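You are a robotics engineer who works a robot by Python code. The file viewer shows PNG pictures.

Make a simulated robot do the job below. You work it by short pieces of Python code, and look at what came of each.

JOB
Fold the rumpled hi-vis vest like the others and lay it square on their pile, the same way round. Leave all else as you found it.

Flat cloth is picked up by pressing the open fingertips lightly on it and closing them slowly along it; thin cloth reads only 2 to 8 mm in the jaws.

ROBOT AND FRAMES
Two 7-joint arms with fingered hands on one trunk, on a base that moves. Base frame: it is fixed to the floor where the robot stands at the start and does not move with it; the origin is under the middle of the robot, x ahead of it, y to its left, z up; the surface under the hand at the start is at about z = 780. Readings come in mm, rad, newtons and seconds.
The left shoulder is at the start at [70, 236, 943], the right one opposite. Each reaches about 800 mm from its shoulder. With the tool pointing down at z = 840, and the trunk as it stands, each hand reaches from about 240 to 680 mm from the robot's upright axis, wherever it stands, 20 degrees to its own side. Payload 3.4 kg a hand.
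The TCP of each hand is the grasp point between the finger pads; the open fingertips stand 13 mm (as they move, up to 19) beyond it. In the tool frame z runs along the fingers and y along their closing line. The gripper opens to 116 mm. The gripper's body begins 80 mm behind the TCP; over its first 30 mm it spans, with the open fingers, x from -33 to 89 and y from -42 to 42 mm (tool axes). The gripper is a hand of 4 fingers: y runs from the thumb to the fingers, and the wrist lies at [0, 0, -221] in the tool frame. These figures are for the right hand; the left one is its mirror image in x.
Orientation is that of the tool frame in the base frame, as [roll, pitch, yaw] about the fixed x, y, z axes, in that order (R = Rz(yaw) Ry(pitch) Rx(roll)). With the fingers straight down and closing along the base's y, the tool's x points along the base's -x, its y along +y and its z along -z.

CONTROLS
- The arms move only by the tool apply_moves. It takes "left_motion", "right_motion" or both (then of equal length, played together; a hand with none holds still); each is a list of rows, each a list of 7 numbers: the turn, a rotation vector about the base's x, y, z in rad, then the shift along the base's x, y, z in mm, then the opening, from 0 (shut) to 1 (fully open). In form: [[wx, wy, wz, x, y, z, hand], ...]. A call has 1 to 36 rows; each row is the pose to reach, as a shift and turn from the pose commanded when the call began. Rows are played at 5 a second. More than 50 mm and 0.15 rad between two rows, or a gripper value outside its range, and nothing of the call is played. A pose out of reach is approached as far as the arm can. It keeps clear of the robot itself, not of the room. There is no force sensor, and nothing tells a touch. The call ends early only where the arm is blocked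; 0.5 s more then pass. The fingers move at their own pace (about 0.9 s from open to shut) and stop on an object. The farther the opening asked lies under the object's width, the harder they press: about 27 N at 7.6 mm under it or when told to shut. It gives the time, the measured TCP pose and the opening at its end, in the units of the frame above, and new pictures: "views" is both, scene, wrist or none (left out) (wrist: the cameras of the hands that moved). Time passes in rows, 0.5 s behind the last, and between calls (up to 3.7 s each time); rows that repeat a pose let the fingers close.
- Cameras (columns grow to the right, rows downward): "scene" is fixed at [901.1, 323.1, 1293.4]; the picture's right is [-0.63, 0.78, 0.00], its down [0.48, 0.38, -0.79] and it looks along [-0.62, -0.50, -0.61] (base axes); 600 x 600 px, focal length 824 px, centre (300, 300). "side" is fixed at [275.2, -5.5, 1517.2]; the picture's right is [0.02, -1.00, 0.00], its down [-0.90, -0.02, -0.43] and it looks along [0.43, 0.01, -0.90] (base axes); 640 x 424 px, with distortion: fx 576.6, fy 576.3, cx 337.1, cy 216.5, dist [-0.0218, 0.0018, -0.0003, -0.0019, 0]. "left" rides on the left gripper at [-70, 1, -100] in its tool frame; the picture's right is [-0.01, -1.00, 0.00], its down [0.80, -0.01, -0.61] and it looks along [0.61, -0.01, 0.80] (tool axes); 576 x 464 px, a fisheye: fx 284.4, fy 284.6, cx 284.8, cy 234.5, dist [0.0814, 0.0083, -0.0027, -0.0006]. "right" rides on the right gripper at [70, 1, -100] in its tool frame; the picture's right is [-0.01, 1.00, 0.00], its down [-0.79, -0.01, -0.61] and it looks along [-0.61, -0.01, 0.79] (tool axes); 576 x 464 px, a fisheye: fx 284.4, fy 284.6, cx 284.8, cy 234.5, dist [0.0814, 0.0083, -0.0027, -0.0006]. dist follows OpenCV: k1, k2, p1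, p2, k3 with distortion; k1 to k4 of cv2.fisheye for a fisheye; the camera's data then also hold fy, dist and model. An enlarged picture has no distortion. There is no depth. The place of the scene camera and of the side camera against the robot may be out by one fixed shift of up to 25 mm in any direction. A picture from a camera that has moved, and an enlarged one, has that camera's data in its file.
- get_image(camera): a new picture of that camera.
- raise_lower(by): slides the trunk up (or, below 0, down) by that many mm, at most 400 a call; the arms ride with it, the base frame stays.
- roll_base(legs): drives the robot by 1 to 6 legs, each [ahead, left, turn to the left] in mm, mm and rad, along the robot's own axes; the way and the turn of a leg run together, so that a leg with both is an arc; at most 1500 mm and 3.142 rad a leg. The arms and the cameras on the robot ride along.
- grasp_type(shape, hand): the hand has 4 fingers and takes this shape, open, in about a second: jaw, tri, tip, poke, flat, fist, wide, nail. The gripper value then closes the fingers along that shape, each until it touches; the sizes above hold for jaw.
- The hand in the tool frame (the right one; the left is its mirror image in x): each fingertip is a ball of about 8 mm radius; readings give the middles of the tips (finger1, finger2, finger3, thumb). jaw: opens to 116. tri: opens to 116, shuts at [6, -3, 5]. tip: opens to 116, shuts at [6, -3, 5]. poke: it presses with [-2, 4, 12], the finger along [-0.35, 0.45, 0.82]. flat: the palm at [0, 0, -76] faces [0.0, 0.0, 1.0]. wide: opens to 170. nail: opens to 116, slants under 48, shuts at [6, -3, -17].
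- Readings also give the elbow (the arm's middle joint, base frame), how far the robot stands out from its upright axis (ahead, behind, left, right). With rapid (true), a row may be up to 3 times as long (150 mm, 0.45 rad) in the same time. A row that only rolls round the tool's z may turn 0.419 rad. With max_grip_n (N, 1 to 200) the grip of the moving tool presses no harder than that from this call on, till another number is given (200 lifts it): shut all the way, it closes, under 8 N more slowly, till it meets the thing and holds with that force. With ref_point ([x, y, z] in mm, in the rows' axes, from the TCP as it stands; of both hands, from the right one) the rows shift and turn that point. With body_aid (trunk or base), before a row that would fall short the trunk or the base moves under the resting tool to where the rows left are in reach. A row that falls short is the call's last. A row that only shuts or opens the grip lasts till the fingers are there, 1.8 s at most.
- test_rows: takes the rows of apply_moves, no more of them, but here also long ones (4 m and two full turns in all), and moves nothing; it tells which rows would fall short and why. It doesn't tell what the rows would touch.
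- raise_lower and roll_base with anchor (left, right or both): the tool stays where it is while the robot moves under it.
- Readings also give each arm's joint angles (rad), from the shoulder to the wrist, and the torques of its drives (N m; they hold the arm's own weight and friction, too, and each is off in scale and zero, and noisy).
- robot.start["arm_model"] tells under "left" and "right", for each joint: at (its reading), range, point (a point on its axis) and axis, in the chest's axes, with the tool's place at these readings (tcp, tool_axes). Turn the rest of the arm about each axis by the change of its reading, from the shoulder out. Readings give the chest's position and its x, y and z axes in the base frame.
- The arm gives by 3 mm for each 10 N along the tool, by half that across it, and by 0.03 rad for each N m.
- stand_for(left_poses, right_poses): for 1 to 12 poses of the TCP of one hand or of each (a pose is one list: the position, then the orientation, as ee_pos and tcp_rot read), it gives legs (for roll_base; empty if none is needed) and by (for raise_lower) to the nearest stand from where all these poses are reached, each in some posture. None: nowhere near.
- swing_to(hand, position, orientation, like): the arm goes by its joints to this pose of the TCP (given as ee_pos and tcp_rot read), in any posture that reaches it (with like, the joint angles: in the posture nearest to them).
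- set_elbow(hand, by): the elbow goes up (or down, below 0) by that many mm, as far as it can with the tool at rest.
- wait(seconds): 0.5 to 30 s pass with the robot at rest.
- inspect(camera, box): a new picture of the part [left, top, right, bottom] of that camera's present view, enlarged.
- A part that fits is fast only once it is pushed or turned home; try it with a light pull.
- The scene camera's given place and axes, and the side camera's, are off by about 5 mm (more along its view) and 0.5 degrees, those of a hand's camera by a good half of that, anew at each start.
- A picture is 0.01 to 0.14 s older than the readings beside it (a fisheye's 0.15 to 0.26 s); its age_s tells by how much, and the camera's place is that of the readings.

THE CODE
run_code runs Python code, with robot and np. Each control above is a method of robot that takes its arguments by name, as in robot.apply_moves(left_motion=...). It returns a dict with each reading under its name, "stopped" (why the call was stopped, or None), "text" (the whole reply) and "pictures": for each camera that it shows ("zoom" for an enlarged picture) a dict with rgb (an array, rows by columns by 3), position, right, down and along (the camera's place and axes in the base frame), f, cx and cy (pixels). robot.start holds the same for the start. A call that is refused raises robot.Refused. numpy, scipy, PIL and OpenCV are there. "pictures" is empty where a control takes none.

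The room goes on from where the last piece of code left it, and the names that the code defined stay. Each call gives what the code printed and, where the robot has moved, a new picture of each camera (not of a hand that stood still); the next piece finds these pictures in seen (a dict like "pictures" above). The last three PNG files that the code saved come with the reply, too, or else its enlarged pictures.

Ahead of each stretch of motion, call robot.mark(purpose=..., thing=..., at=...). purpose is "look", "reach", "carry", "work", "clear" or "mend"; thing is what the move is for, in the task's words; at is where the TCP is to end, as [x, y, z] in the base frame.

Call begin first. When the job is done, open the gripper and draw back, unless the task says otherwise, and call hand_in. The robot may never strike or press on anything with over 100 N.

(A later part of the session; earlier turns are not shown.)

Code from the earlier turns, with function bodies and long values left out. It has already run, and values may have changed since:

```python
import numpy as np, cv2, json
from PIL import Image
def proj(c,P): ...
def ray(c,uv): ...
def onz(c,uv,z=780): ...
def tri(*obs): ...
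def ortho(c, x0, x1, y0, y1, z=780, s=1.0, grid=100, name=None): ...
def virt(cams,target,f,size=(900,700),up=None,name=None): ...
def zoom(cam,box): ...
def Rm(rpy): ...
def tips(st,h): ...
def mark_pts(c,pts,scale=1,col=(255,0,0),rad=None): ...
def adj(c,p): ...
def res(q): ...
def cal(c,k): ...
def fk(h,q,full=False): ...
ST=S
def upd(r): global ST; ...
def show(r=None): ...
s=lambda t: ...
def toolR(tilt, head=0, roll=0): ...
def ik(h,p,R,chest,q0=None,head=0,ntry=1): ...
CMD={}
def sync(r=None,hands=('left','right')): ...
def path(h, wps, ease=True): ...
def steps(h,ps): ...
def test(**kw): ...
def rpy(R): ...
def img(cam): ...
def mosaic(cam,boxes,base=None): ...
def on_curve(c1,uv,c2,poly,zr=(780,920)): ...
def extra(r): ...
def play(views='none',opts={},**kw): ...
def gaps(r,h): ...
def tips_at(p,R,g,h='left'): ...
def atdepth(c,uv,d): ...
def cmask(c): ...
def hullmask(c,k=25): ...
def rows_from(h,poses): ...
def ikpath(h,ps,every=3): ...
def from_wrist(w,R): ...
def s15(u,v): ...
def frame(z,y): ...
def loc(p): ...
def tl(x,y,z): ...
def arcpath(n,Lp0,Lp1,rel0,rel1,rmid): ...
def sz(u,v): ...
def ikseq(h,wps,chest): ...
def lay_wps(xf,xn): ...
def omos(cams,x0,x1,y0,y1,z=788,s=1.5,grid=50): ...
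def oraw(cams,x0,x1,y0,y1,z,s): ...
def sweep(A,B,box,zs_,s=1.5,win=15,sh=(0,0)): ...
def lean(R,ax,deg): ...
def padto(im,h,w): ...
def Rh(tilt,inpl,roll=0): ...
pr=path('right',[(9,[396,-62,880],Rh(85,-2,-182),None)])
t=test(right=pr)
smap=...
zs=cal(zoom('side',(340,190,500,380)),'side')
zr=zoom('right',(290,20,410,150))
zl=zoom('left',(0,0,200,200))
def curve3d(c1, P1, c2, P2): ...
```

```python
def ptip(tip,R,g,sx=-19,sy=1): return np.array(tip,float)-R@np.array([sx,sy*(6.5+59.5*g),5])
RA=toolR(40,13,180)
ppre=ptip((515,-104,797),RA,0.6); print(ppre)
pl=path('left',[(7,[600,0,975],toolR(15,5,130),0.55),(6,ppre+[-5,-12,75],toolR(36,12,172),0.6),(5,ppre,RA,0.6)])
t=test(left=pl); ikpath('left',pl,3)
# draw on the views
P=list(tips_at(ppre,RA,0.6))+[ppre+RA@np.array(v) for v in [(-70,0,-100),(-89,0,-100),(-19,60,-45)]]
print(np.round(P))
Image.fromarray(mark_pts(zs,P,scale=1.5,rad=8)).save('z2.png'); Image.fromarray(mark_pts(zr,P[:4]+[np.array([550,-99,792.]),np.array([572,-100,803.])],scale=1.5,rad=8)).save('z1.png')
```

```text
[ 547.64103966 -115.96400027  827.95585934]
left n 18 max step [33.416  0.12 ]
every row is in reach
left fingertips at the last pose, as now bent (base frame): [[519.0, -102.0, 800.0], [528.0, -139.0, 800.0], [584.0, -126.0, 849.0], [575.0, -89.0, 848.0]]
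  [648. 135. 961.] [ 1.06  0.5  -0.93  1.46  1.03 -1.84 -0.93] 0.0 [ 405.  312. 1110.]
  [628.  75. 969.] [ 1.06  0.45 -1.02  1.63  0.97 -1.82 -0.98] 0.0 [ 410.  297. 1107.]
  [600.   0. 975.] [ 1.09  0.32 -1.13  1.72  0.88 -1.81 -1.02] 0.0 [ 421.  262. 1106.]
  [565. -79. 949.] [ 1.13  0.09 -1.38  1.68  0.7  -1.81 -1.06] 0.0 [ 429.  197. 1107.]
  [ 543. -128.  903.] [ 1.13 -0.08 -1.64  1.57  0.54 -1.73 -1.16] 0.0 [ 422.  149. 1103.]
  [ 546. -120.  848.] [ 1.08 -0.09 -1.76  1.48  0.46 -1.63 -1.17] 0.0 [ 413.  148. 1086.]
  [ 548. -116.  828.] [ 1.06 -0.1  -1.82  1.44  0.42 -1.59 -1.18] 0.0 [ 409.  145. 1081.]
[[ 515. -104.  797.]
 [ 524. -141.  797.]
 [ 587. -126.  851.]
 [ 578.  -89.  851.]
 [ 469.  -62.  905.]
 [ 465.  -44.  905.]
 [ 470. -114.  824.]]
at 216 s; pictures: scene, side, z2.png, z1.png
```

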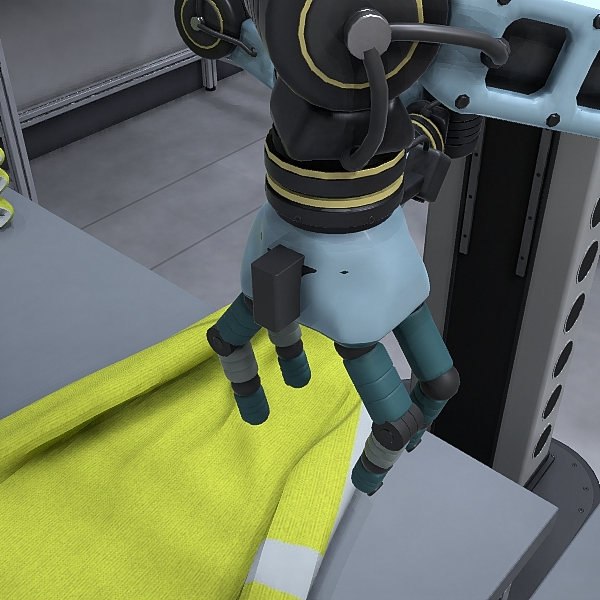

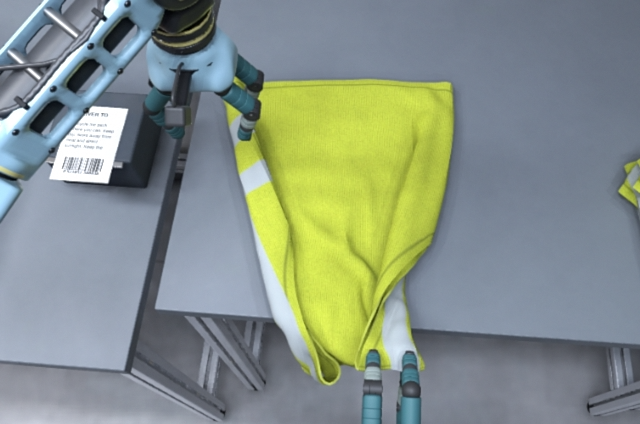

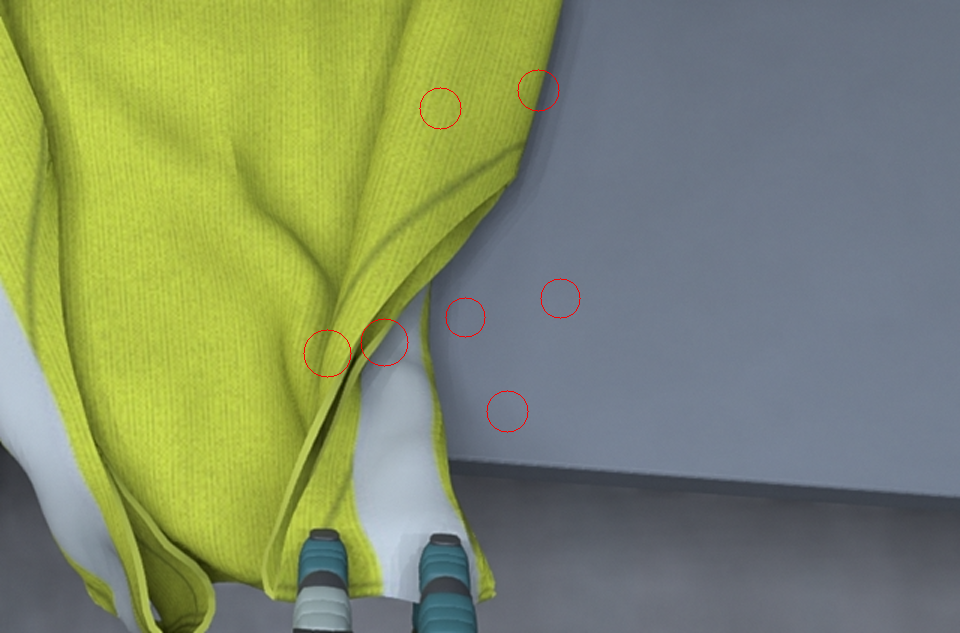

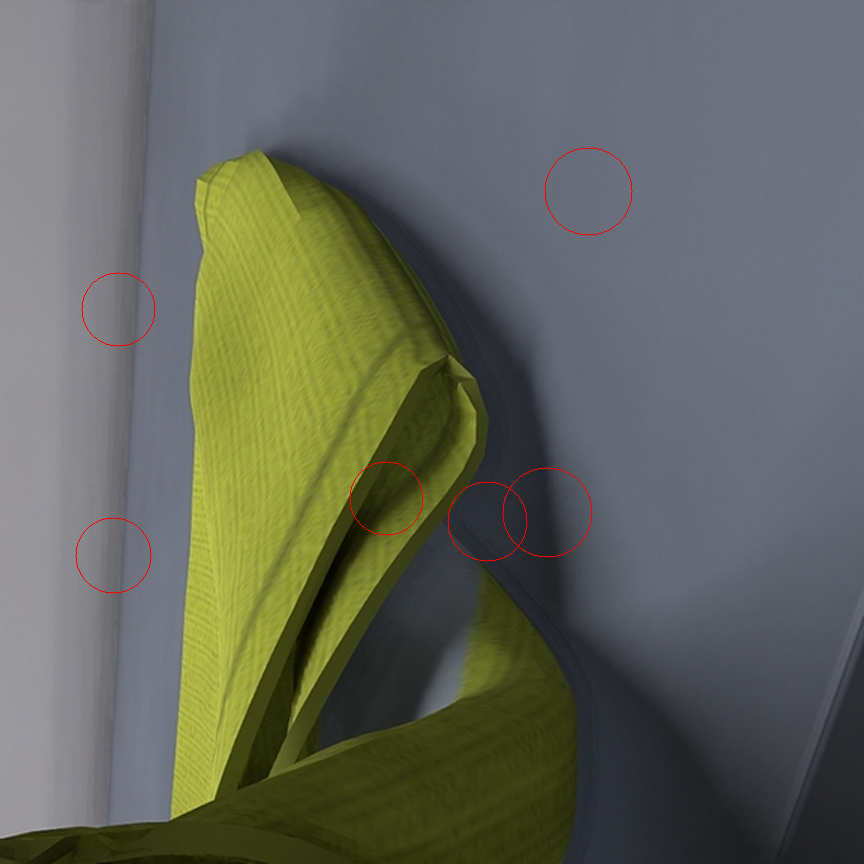

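```python
robot.mark(purpose='reach',thing='right armpit corner of the vest',at=[600,-112,845])
play(left=pl); show()
print(tips(ST,'left').round())
zr=zoom('right',(280,10,420,160)); zl=zoom('left',(170,90,400,320))
Image.fromarray(mark_pts(zr,list(tips(ST,'left'))+[np.array([550,-99,791.])],scale=1.5,rad=8)).save('z1.png'); Image.fromarray(mark_pts(zl,list(tips(ST,'left')),scale=1.5,rad=8)).save('z2.png')
```

```text
["left joints allow a turn about the tool's z of: [2.269, -2.967]"]
left at [548.2, -115.0, 828.1] err [0.6 1.  0.1] 0.003 w 69.0 gaps [85.4, 84.6]
left [ 548.2 -115.   828.1] [-2.442e+00  2.000e-03 -1.343e+00] w 69.0 q [ 1.06 -0.09 -1.81  1.46  0.42 -1.61 -1.18] elb [ 410.  148. 1080.]
right [398.2 -64.  880.2] [-1.662 -0.037 -1.603] w 12.4 q [ 0.08  0.41 -1.66  1.9  -1.43 -1.67 -1.52] elb [ 200. -355.  956.]
base [107.1, -35.2, -0.003] chest [110.6, -38.4, 1217.3] t 220.5
[[ 515. -103.  797.]
 [ 524. -140.  797.]
 [ 587. -126.  852.]
 [ 579.  -88.  852.]]
at 220 s; pictures: scene, left, side, z1.png, z2.png
```

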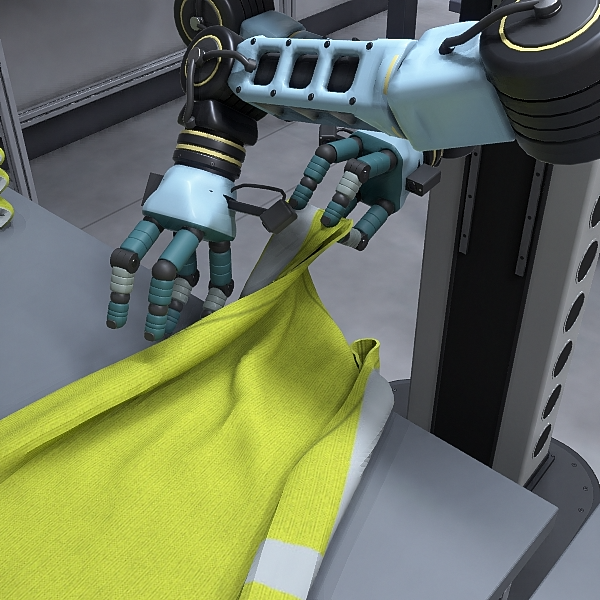

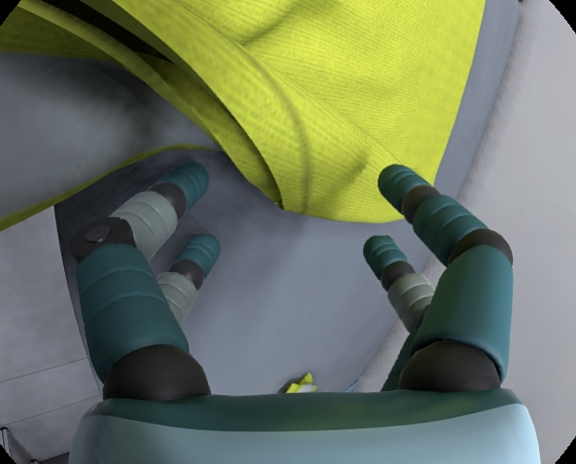

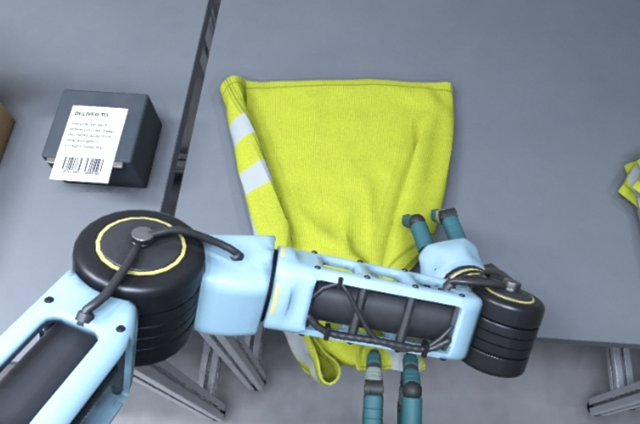

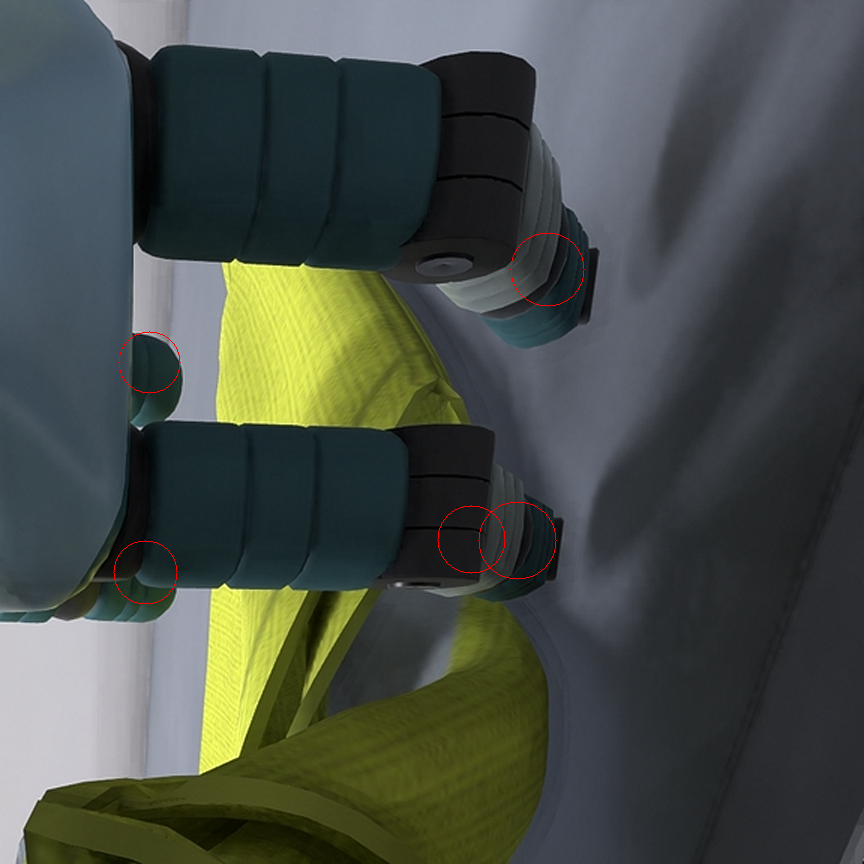

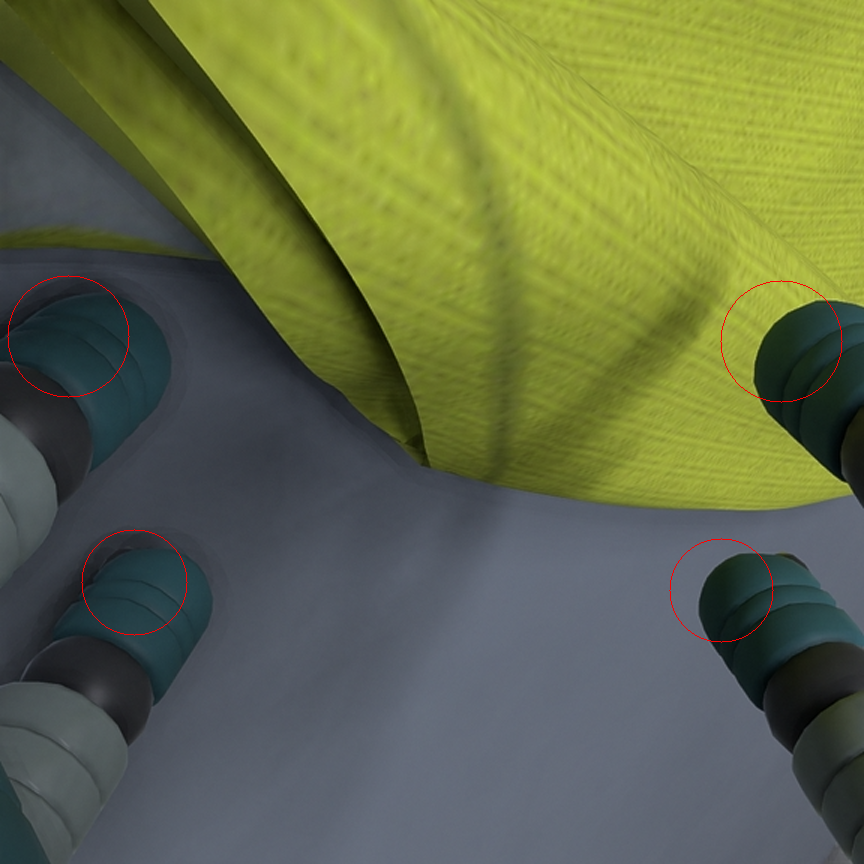

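```python
RB=toolR(40,18,180); RC=lean(toolR(38,22,180),'x',6)
pl=path('left',[(2,ptip((533,-101,791),RA,0.6),RA,None),(2,ptip((553,-100,791),RA,0.6),RA,None),(3,ptip((574,-102,798),RB,0.6),RB,None),(4,ptip((584,-106,832),RC,0.6),RC,None)])
t=test(left=pl)
if 'every row is in reach' in t['text']:
    play(left=pl); print(tips(ST,'left').round())
    zr=zoom('right',(260,10,400,160)); zl=zoom('left',(170,90,400,320))
    Image.fromarray(cv2.resize(zr['rgb'],None,fx=1.4,fy=1.4)).save('z1.png'); Image.fromarray(cv2.resize(zl['rgb'],None,fx=1.4,fy=1.4)).save('z2.png')
```

```text
left n 11 max step [11.878  0.03 ]
every row is in reach
left fingertips at the last pose, as now bent (base frame): [[584.0, -105.0, 832.0], [599.0, -140.0, 829.0], [661.0, -120.0, 883.0], [646.0, -86.0, 887.0]]
["left joints allow a turn about the tool's z of: [1.745, -2.269]"]
left at [619.8, -115.8, 861.7] err [ 0.7 -0.4  0.6] 0.006 w 69.0 gaps [85.8, 84.6]
[[ 584. -106.  832.]
 [ 599. -141.  829.]
 [ 661. -123.  884.]
 [ 647.  -87.  887.]]
at 224 s; pictures: scene, left, side, z1.png, z2.png
```

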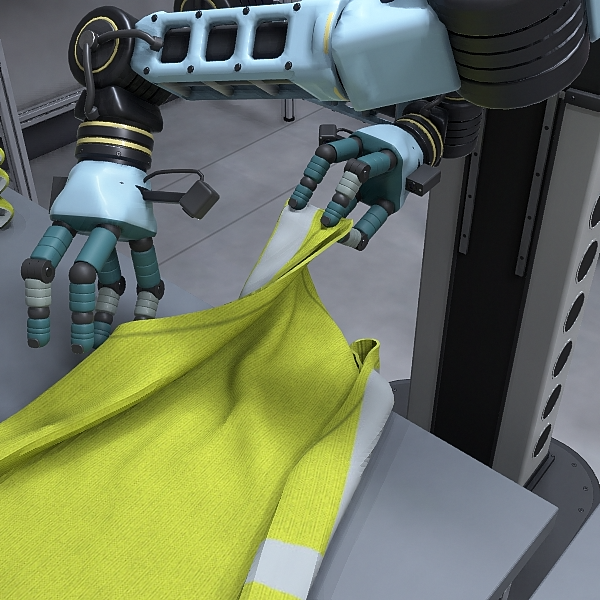

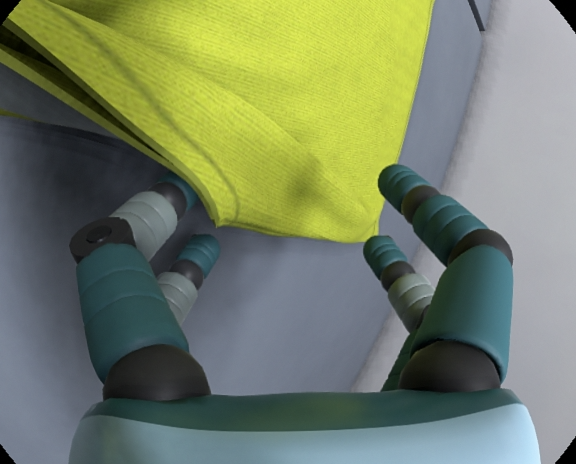

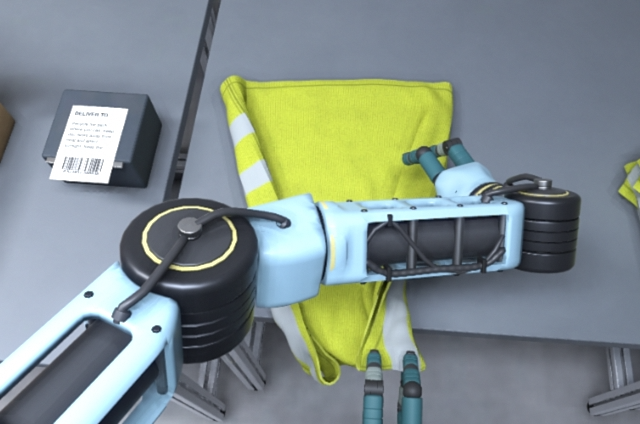

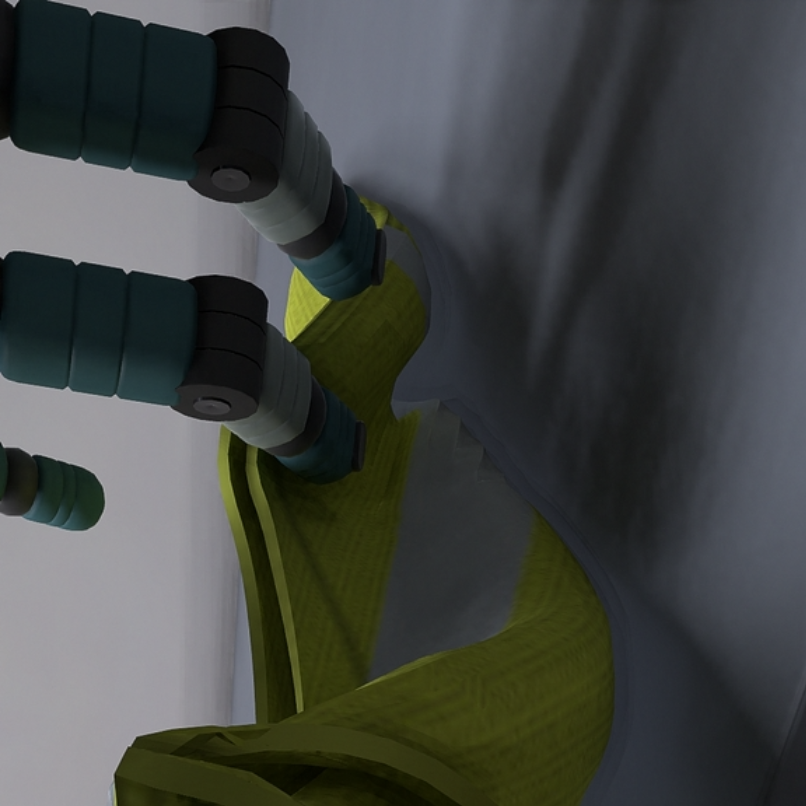

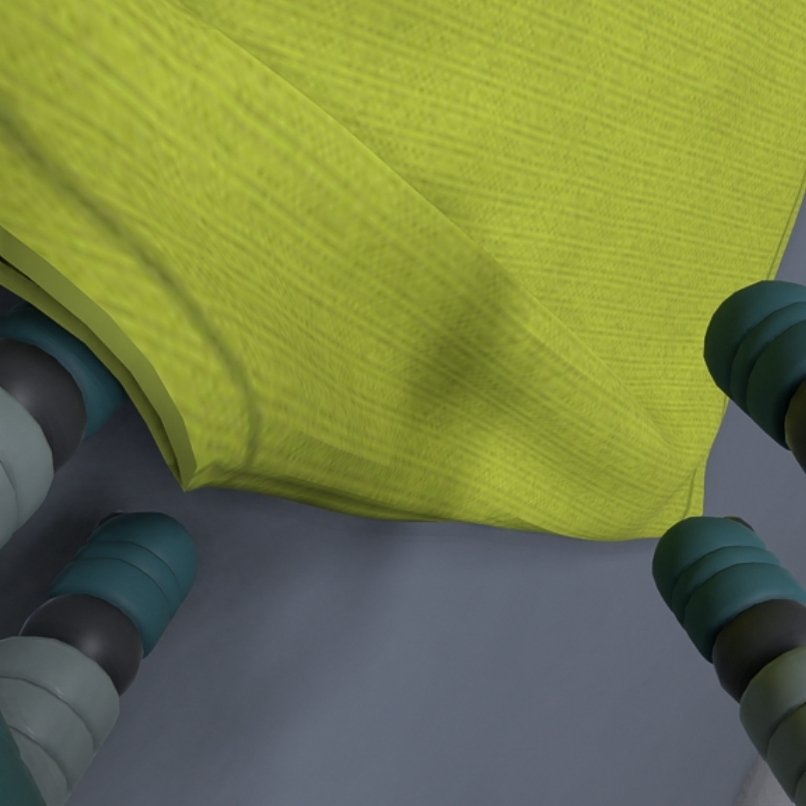

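```python
zc=cal(zoom('scene',(0,270,220,490)),'scene')
Image.fromarray(mark_pts(zc,list(tips(ST,'left')),scale=1.5,rad=8)).save('z3.png')
s14=lambda u,v:((u+.5)/1.4-.5,(v+.5)/1.4-.5)
sc0=cal(seen['scene'],'scene')
print('armpit',tri((sc0,(118,325)),(zl,s14(188,488))), tri((sc0,(118,325)),(zr,s14(228,428))), tri((zl,s14(188,488)),(zr,s14(228,428))))
_=curve3d(sc0,[(100,345),(80,363),(60,381),(30,404),(2,422)],zl,[s14(*p) for p in [(188,488),(280,497),(370,518),(470,522),(560,537),(620,541)]])
```

```text
armpit (array([ 591.9, -119. ,  851.5]), array([1., 1.])) (array([ 595.1, -109.4,  853.8]), array([4.1, 4.1])) (array([ 588.2, -112.2,  854.7]), array([6., 6.]))
(array([ 605.9, -127.5,  834. ]), array([0., 0.]))
(array([ 624.3, -133.3,  823.5]), array([0., 0.]))
(array([ 642.1, -139.8,  812.4]), array([0.1, 0.1]))
(array([ 668.2, -148.9,  800.5]), array([0., 0.]))
(array([ 693. , -153.6,  796.3]), array([0.1, 0.1]))
at 224 s; pictures: z3.png
```

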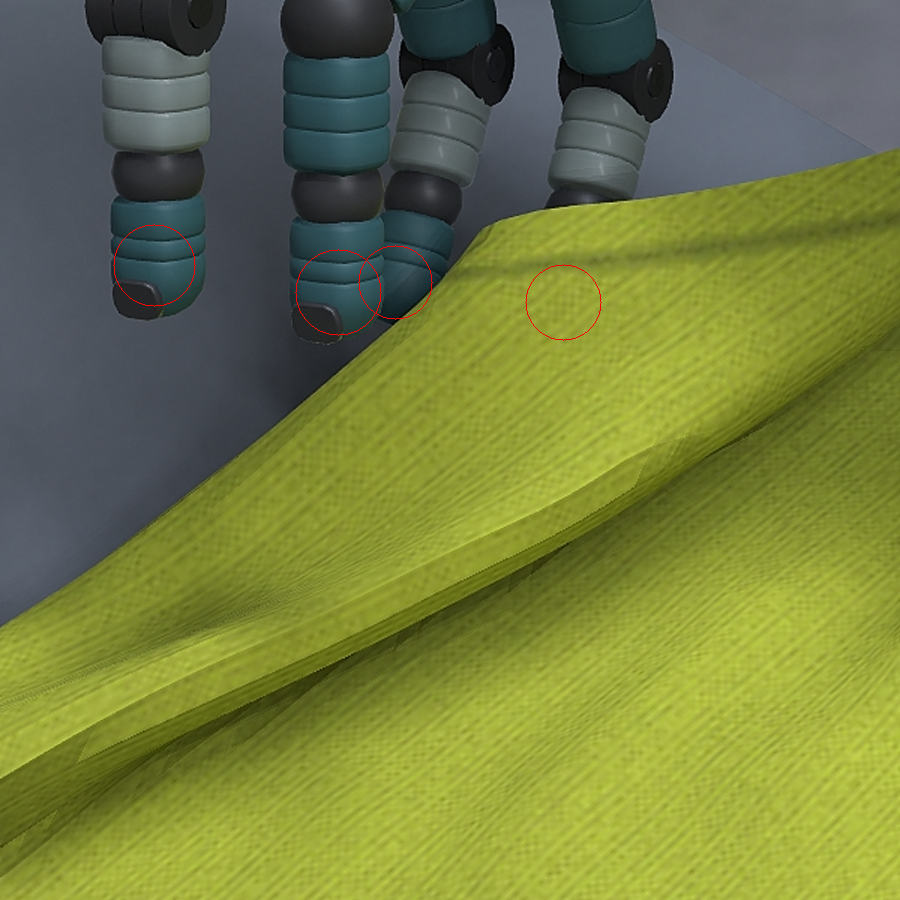

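```python
tp=np.array([591,-104,831.])
pl=[(ptip(np.array([584,-106,832.])+(tp-np.array([584,-106,832.]))*min(1,i/3),RC,g),RC,g) for i,g in enumerate([0.55,0.48,0.4,0.32,0.24,0.16,0.08,0.0,0.0],1)]
t=test(left=pl)
if 'every row is in reach' in t['text']:
    play(left=pl); print(tips(ST,'left').round())
    zr=zoom('right',(260,10,400,160)); zl=zoom('left',(170,90,400,320))
    Image.fromarray(np.hstack([zr['rgb'],zl['rgb']])).save('z1.png')
```

```text
left n 9 max step [4.76 0.  ]
every row is in reach
left fingertips at the last pose, as now bent (base frame): [[565.0, -111.0, 808.0], [580.0, -146.0, 805.0], [642.0, -127.0, 859.0], [628.0, -92.0, 863.0]]
["left joints allow a turn about the tool's z of: [1.745, -1.92]"]
left at [601.8, -121.1, 836.6] err [ 1.8  0.5 -0.5] 0.006 w 8.6 gaps [29.8, 13.7]
[[ 587. -105.  825.]
 [ 607. -139.  827.]
 [ 617. -135.  836.]
 [ 608.  -98.  845.]]
at 227 s; pictures: scene, left, side, z1.png
```

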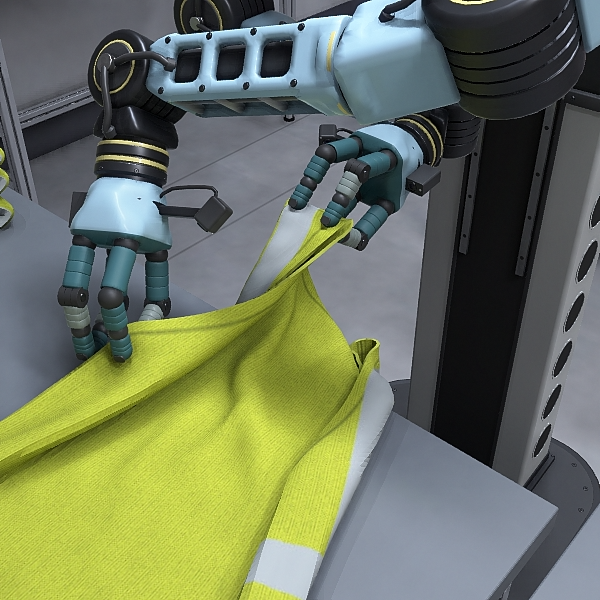

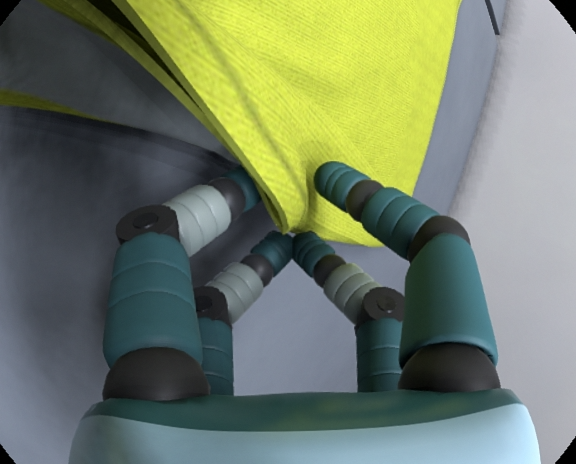

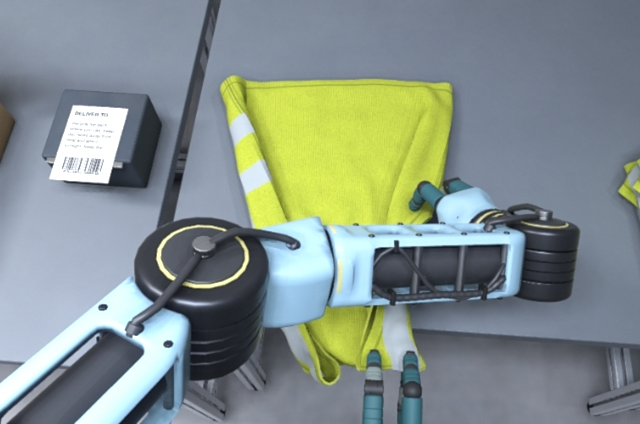

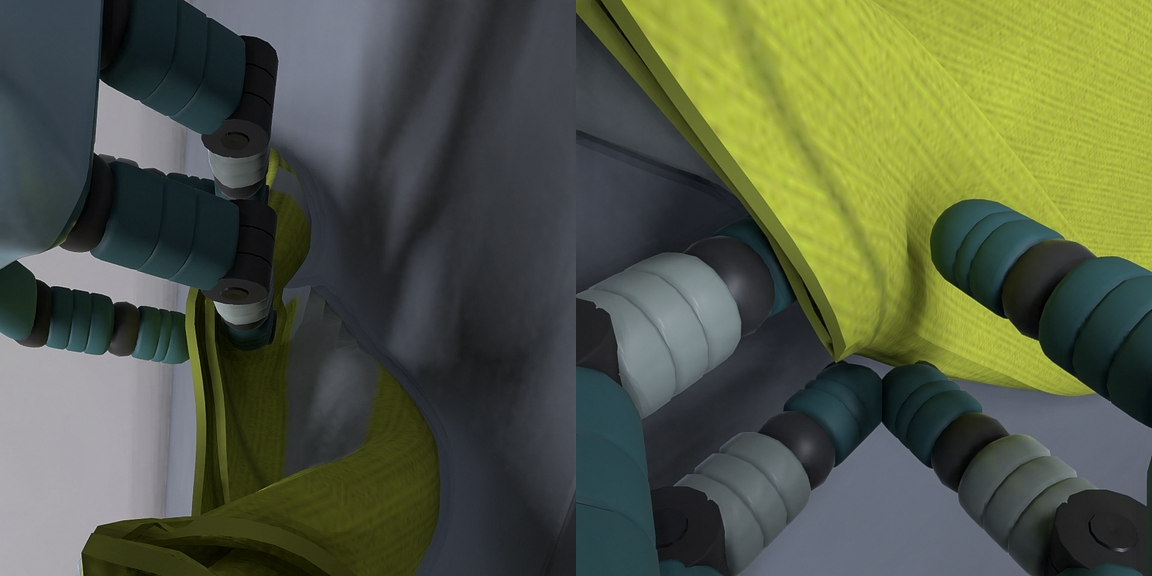

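```python
c,r=img('left'); print({k:v for k,v in r.items() if k in('clock','left_fingertips','left_grip_width','left_ee_pos')}); print(r['text'][:600])
print(ST['left_fingertips'],ST['left_grip_width'])
zc=cal(zoom('scene',(50,280,190,420)),'scene'); zl=zoom('left',(220,130,370,280))
Image.fromarray(np.hstack([zc['rgb'],np.pad(zl['rgb'],((0,24),(0,0),(0,0)))])).save('z1.png')
```

```text
{}
taken
[[-19.4, 14.5, 5.6], [19.4, 6.7, 4.6], [18.9, -7.0, 4.8], [-19.4, -15.3, 4.6]] 8.6
at 227 s; pictures: z1.png
```

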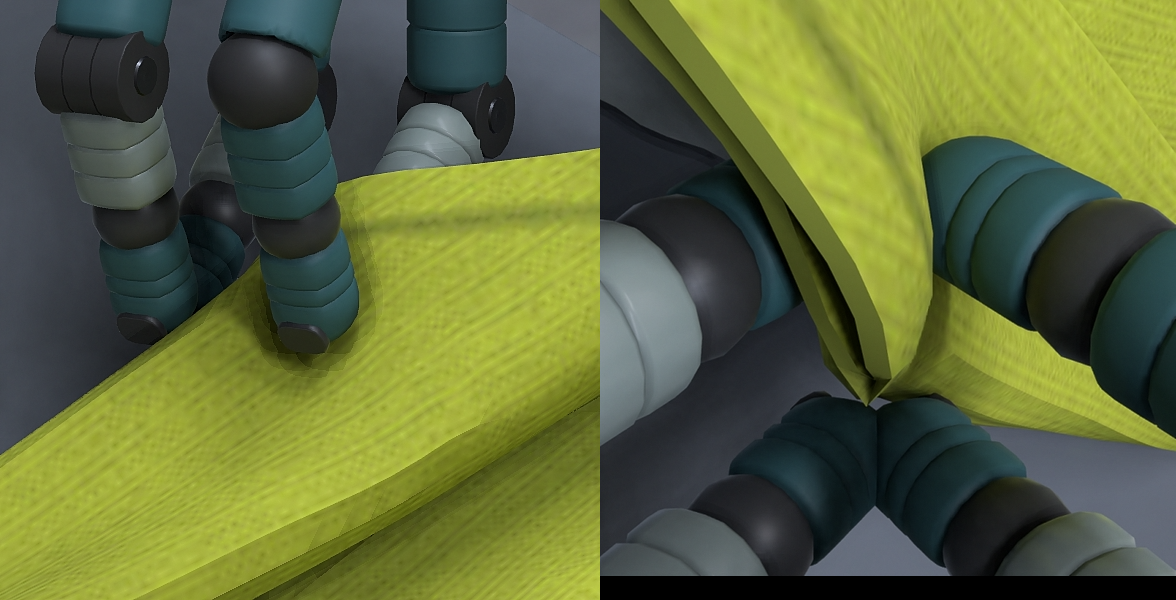

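```python
def pg(G,R,sx=-19): return np.array(G,float)-R@np.array([sx,0,4.])
W1=toolR(36,10,140); W2=lean(toolR(35,0,105),'x',-15); W3=lean(toolR(35,0,78),'x',-38)
robot.mark(purpose='work',thing='fold the right side of the vest in',at=list(pg((603,-35,824),W3).round()))
pl=path('left',[(5,pg((600,-96,857),W1),W1,0),(6,pg((602,-68,855),W2),W2,0),(6,pg((603,-35,824),W3),W3,0)])
pr=path('right',[(5,[395,-70,870],None,0),(12,[384,-92,828],Rh(85,-4,-182),0)])
t=test(left=pl,right=pr); ikpath('left',pl,4)
if 'every row is in reach' in t['text'] and steps('left',pl)[1]<0.15:
    play(left=pl,right=pr); show()
    sd=smap()
```

```text
left n 17 max step [13.445  0.129]
right n 17 max step [5.464e+00 3.000e-03]
every row is in reach
left fingertips at the last pose, as now bent (base frame): [[605.0, -39.0, 830.0], [636.0, -19.0, 838.0], [634.0, -12.0, 831.0], [601.0, -26.0, 818.0]]
right fingertips at the last pose, as now bent (base frame): [[382.0, -113.0, 825.0], [385.0, -75.0, 821.0], [389.0, -75.0, 836.0], [386.0, -112.0, 840.0]]
  [ 601. -121.  840.] [ 1.06 -0.24 -1.69  1.09  0.48 -1.58 -1.21] 0.0 [ 402.  105. 1089.]
  [ 610. -109.  867.] [ 1.01 -0.02 -1.53  1.39  0.39 -1.54 -0.83] 0.0 [ 410.  164. 1075.]
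  [614. -84. 869.] [ 0.88  0.22 -1.36  1.63  0.35 -1.38 -0.56] 0.0 [ 393.  229. 1049.]
  [615. -51. 860.] [ 0.68  0.44 -1.19  1.79  0.35 -1.1  -0.31] 0.0 [ 349.  290. 1024.]
  [616. -23. 833.] [ 0.43  0.56 -1.    1.78  0.41 -0.71 -0.09] 0.0 [ 295.  322. 1002.]
  [616. -23. 833.] [ 0.43  0.56 -1.    1.78  0.41 -0.71 -0.09] 0.0 [ 295.  322. 1002.]
["left joints allow a turn about the tool's z of: [4.887, -2.793]", "right joints allow a turn about the tool's z of: [4.189, -1.745]"]
left at [615.4, -24.0, 832.9] err [-0.5 -0.7  0.4] 0.009 w 1.9 gaps [16.4, 10.5]
right at [385.3, -94.3, 829.5] err [ 1.3 -2.3  1.5] 0.007 w 12.2 gaps [13.8, 15.1]
left [615.4 -24.  832.9] [ 2.324 -0.326  0.56 ] w 1.9 q [ 0.51  0.59 -1.09  1.79  0.39 -0.7   0.01] elb [ 308.  330. 1014.]
right [385.3 -94.3 829.5] [-1.662 -0.04  -1.632] w 12.2 q [ 0.04  0.44 -1.66  1.74 -1.44 -1.68 -1.33] elb [ 185. -362.  957.]
base [107.1, -35.2, -0.003] chest [110.3, -37.1, 1216.9] t 232.0
at 232 s; pictures: scene, right, left, side, map.png
```

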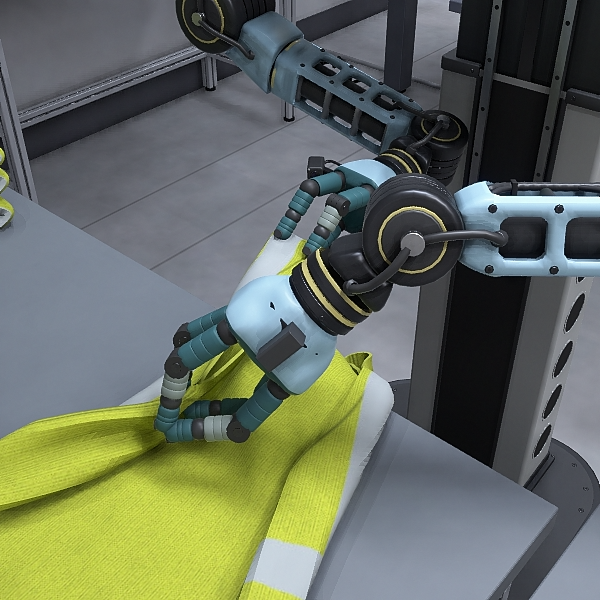

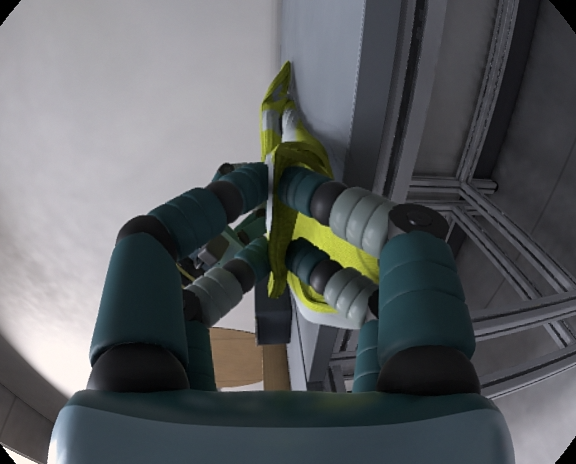

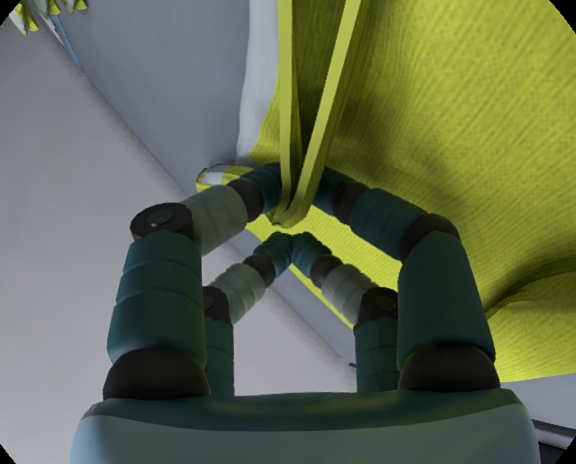

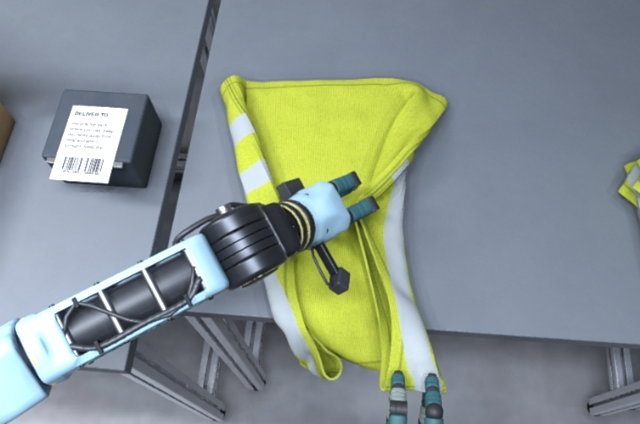

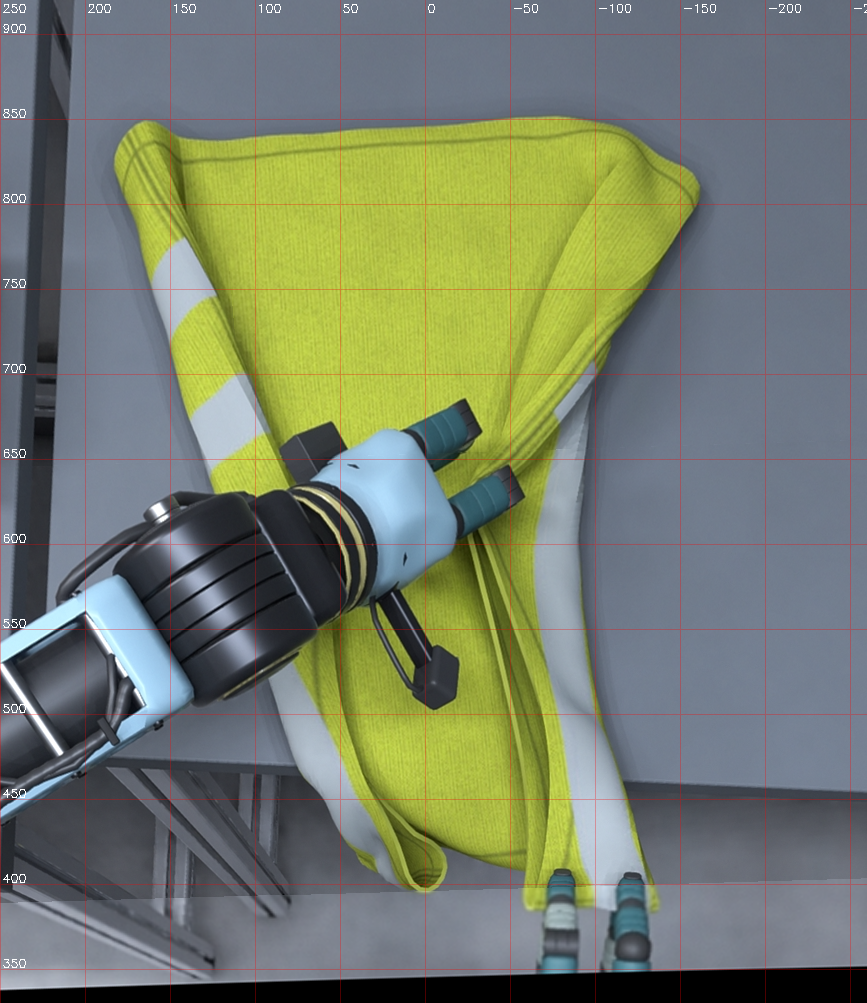

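```python
zr=zoom('right',(235,45,335,165)); zs=cal(zoom('side',(340,65,480,215)),'side'); zc=cal(zoom('scene',(0,350,200,550)),'scene')
for n,z in (('z1',zr),('z2',zs),('z3',zc)): Image.fromarray(cv2.resize(z['rgb'],None,fx=1.5,fy=1.5,interpolation=cv2.INTER_CUBIC)).save(n+'.png')
```

```text
at 232 s; pictures: z1.png, z2.png, z3.png
```

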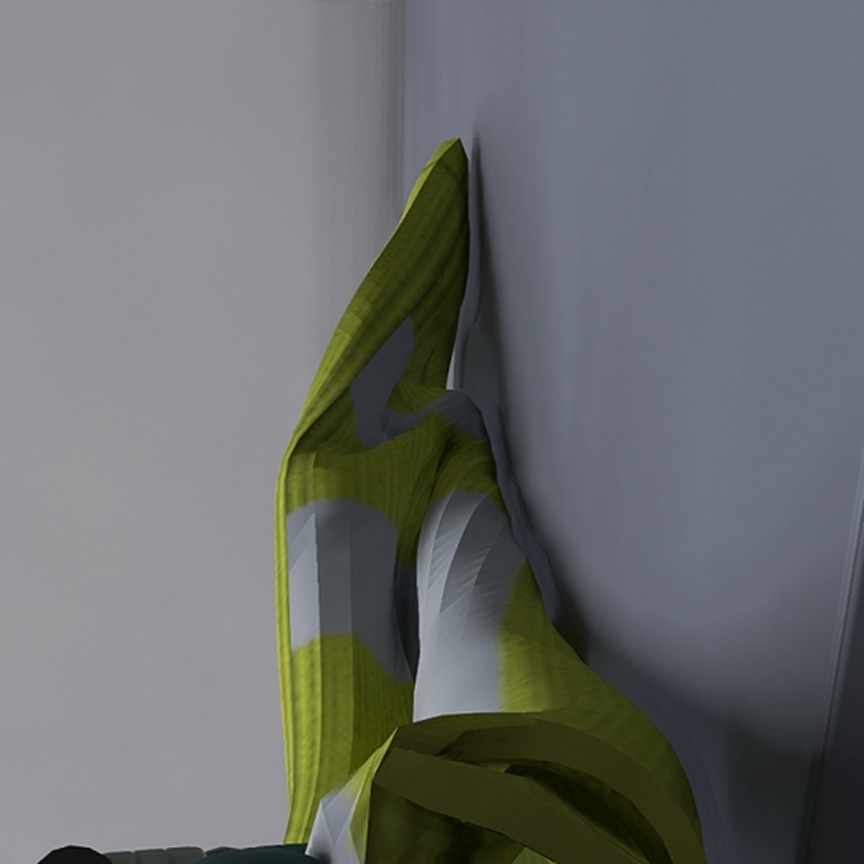

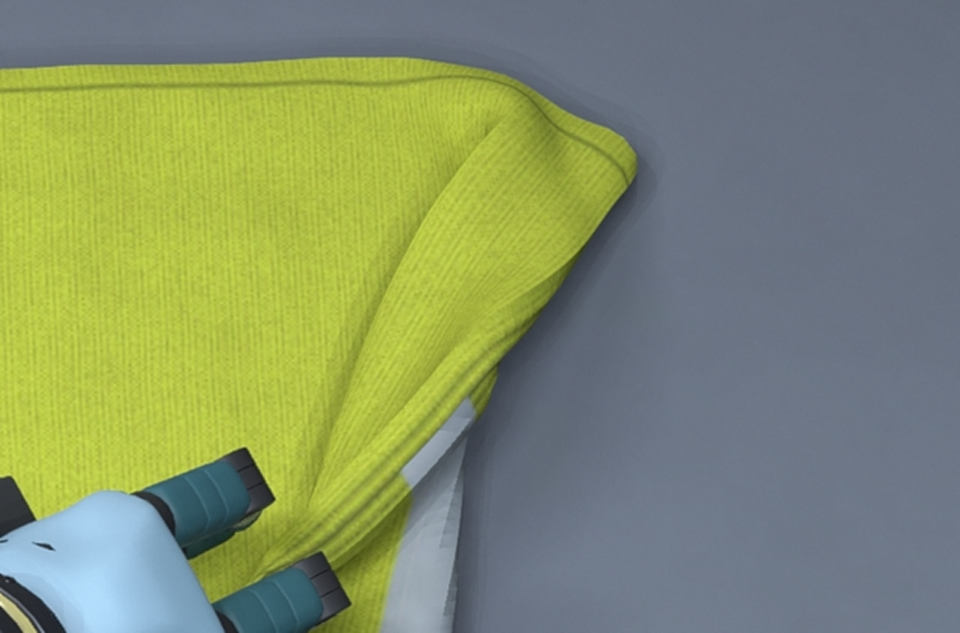

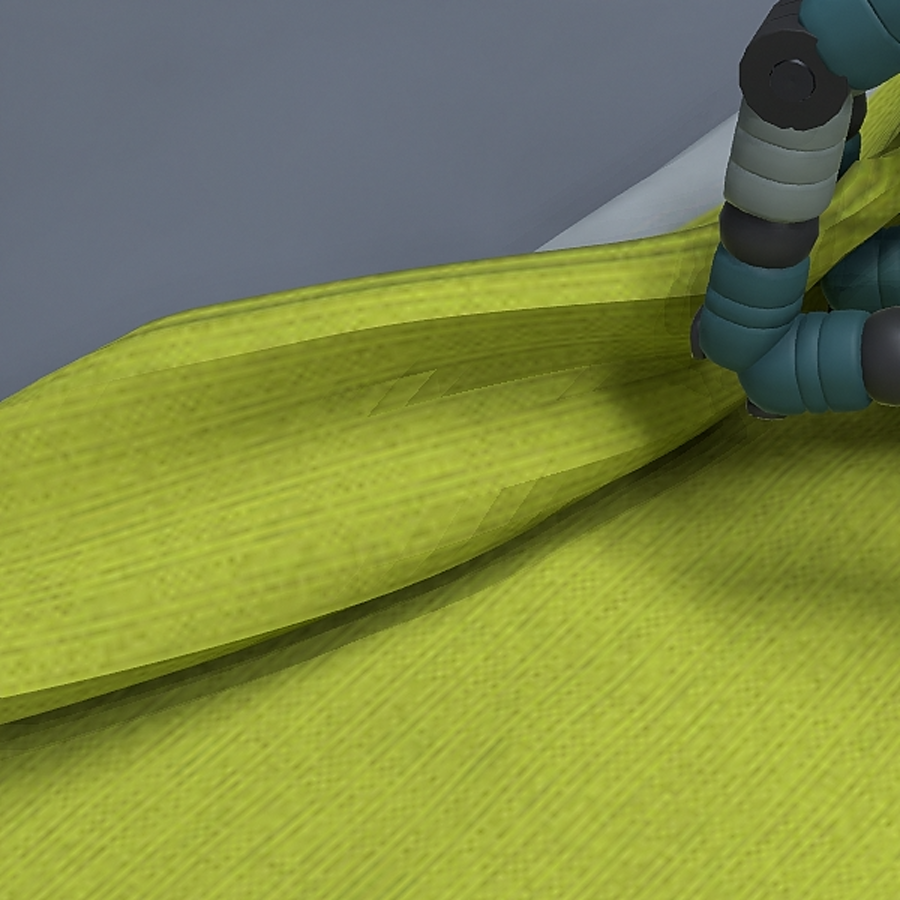

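```python
print('seam outer silhouette'); _=curve3d(zs,[s15(*p) for p in [(635,165),(610,213),(580,255),(545,303),(505,350),(470,385),(420,430),(370,480)]],zr,[s15(*p) for p in [(458,138),(420,180),(390,240),(345,315),(305,400),(280,460),(276,600),(285,800)]])
print('band corner',tri((zs,s15(470,398)),(zr,s15(288,515))),tri((zs,s15(402,475)),(zr,s15(293,650))))
print('wall foot',[onz(zr,s15(*p),784).round() for p in [(448,388),(480,410),(500,490),(550,620),(620,690)]])
_=curve3d(zs,[s15(*p) for p in [(560,275),(505,345),(460,385),(420,425),(370,475)]],zc,[s15(*p) for p in [(0,403),(70,360),(150,322),(300,287),(450,262),(620,240),(720,215)]])
```

```text
seam outer silhouette
(array([ 809.7, -161. ,  782.9]), array([1., 1.]))
(array([ 779.4, -149.4,  795.9]), array([0., 0.]))
(array([ 754.6, -136.2,  805.9]), array([0.1, 0.1]))
(array([ 726.5, -121.3,  818.4]), array([0., 0.]))
(array([ 701.4, -106. ,  828.5]), array([0., 0.]))
(array([685.2, -93.7, 832.8]), array([0., 0.]))
(array([667.2, -77.3, 834.1]), array([0.1, 0.1]))
(array([648.8, -61.5, 834. ]), array([0.2, 0.2]))
band corner (array([680.7, -92.1, 831.4]), array([1.7, 1.7])) (array([651.9, -70.4, 831.4]), array([1.3, 1.3]))
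wall foot [array([ 805., -103.,  784.]), array([ 730., -106.,  784.]), array([688., -95., 784.]), array([611., -84., 784.]), array([542., -89., 784.])]
(array([ 722.3, -117.3,  829.9]), array([9.3, 9.3]))
(array([ 703.2, -106. ,  828.7]), array([0., 0.]))
(array([683.8, -90.3, 834.9]), array([0.1, 0.1]))
(array([667.6, -77.1, 836.6]), array([0., 0.]))
(array([648.8, -61.2, 837.2]), array([0.1, 0.1]))
at 232 s; pictures: none, as the robot has not moved
```

```python
sync(hands=('right',)); p0,R0,_=CMD['right']
RS=toolR(46,60,0)
pr=path('right',[(5,p0+[0,0,-28],None,0.6),(3,p0+[-27,-3,-33],None,0.6),(5,[375,-180,822],Rh(80,8,-155),0.6),(9,[480,-205,875],toolR(66,30,-92),0.6),(13,[565,-155,890],RS,0.6)])
t=test(right=pr); ikpath('right',pr,3)
ch=np.array([273,-90,1217.])
for p,R in [((760,-125,815),RS),((800,-45,835),lean(toolR(15,0,-90),'x',0)),((800,-55,818),lean(toolR(22,0,-90),'x',-28))]:
    print(ik('right',p,R,ch,[1.0,0.5,-1.0,1.5,1.0,-1.5,-0.5]))
print(ik('left',CMD['left'][0],CMD['left'][1],ch))
```

```text
right n 35 max step [23.968  0.117]
every row is in reach
right fingertips at the last pose, as now bent (base frame): [[548.0, -142.0, 892.0], [582.0, -160.0, 892.0], [578.0, -167.0, 880.0], [544.0, -150.0, 880.0]]
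  [385. -94. 827.] [ 0.04  0.44 -1.65  1.73 -1.44 -1.68 -1.32] 0.0 [ 186. -363.  958.]
  [385. -94. 806.] [ 0.04  0.41 -1.65  1.64 -1.43 -1.67 -1.26] 0.0 [ 185. -356.  955.]
  [365. -96. 797.] [ 0.    0.4  -1.68  1.59 -1.46 -1.7  -1.22] 0.0 [ 176. -352.  954.]
  [ 362. -125.  803.] [ 0.02  0.57 -1.7   1.76 -1.45 -1.63 -1.02] 0.0 [ 179. -397.  972.]
  [ 375. -180.  822.] [ 0.09  0.88 -1.73  1.99 -1.46 -1.47 -0.65] 0.0 [ 191. -467. 1022.]
  [ 403. -193.  842.] [ 0.17  1.08 -1.69  2.2  -1.31 -1.26 -0.38] 0.0 [ 200. -502. 1066.]
  [ 445. -202.  862.] [ 0.29  1.27 -1.59  2.33 -1.12 -0.96 -0.07] 0.0 [ 208. -526. 1113.]
  [ 480. -205.  875.] [ 0.39  1.37 -1.49  2.32 -1.02 -0.65  0.32] 0.0 [ 211. -536. 1142.]
  [ 507. -198.  881.] [ 0.55  1.36 -1.46  2.34 -0.49 -0.54  0.23] 0.0 [ 225. -535. 1146.]
  [ 532. -183.  885.] [ 0.77  1.29 -1.5   2.29  0.1  -0.5   0.1 ] 0.0 [ 251. -528. 1145.]
  [ 553. -166.  888.] [ 0.94  1.21 -1.54  2.18  0.64 -0.48 -0.01] 0.0 [ 278. -519. 1145.]
  [ 564. -156.  890.] [ 1.01  1.15 -1.54  2.07  1.14 -0.47 -0.15] 0.0 [ 295. -511. 1146.]
  [ 565. -155.  890.] [ 1.02  1.14 -1.53  2.03  1.31 -0.47 -0.21] 0.0 [ 297. -510. 1146.]
(array([ 0.41662621,  0.60199583, -0.89071673,  1.69082901,  0.9777642 ,
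       -0.75084465, -0.3926103 ]), np.float64(0.0028696038247168817), array([ 453.38194278, -462.71576142, 1007.34764027]))
(array([ 1.00063324, -0.00315367, -1.31148221,  1.1213873 ,  0.72258587,
       -1.40804219, -0.48708895]), np.float64(0.002492175013041732), array([ 574.4619868 , -297.66012054, 1076.72629436]))
(array([ 1.04302246, -0.39143   , -1.57016729,  0.58741904,  0.54799843,
       -1.51966717, -0.52596864]), np.float64(0.7831781587184697), array([ 549.25530728, -195.39097489, 1096.24526347]))
(array([ 0.00495509,  0.95606378, -1.00595858,  2.29793625, -0.06293392,
       -0.69088811,  0.28821212]), np.float64(0.003960463734339618), array([ 356.72951114,  355.49062343, 1039.95572688]))
at 232 s; pictures: scene, side
```

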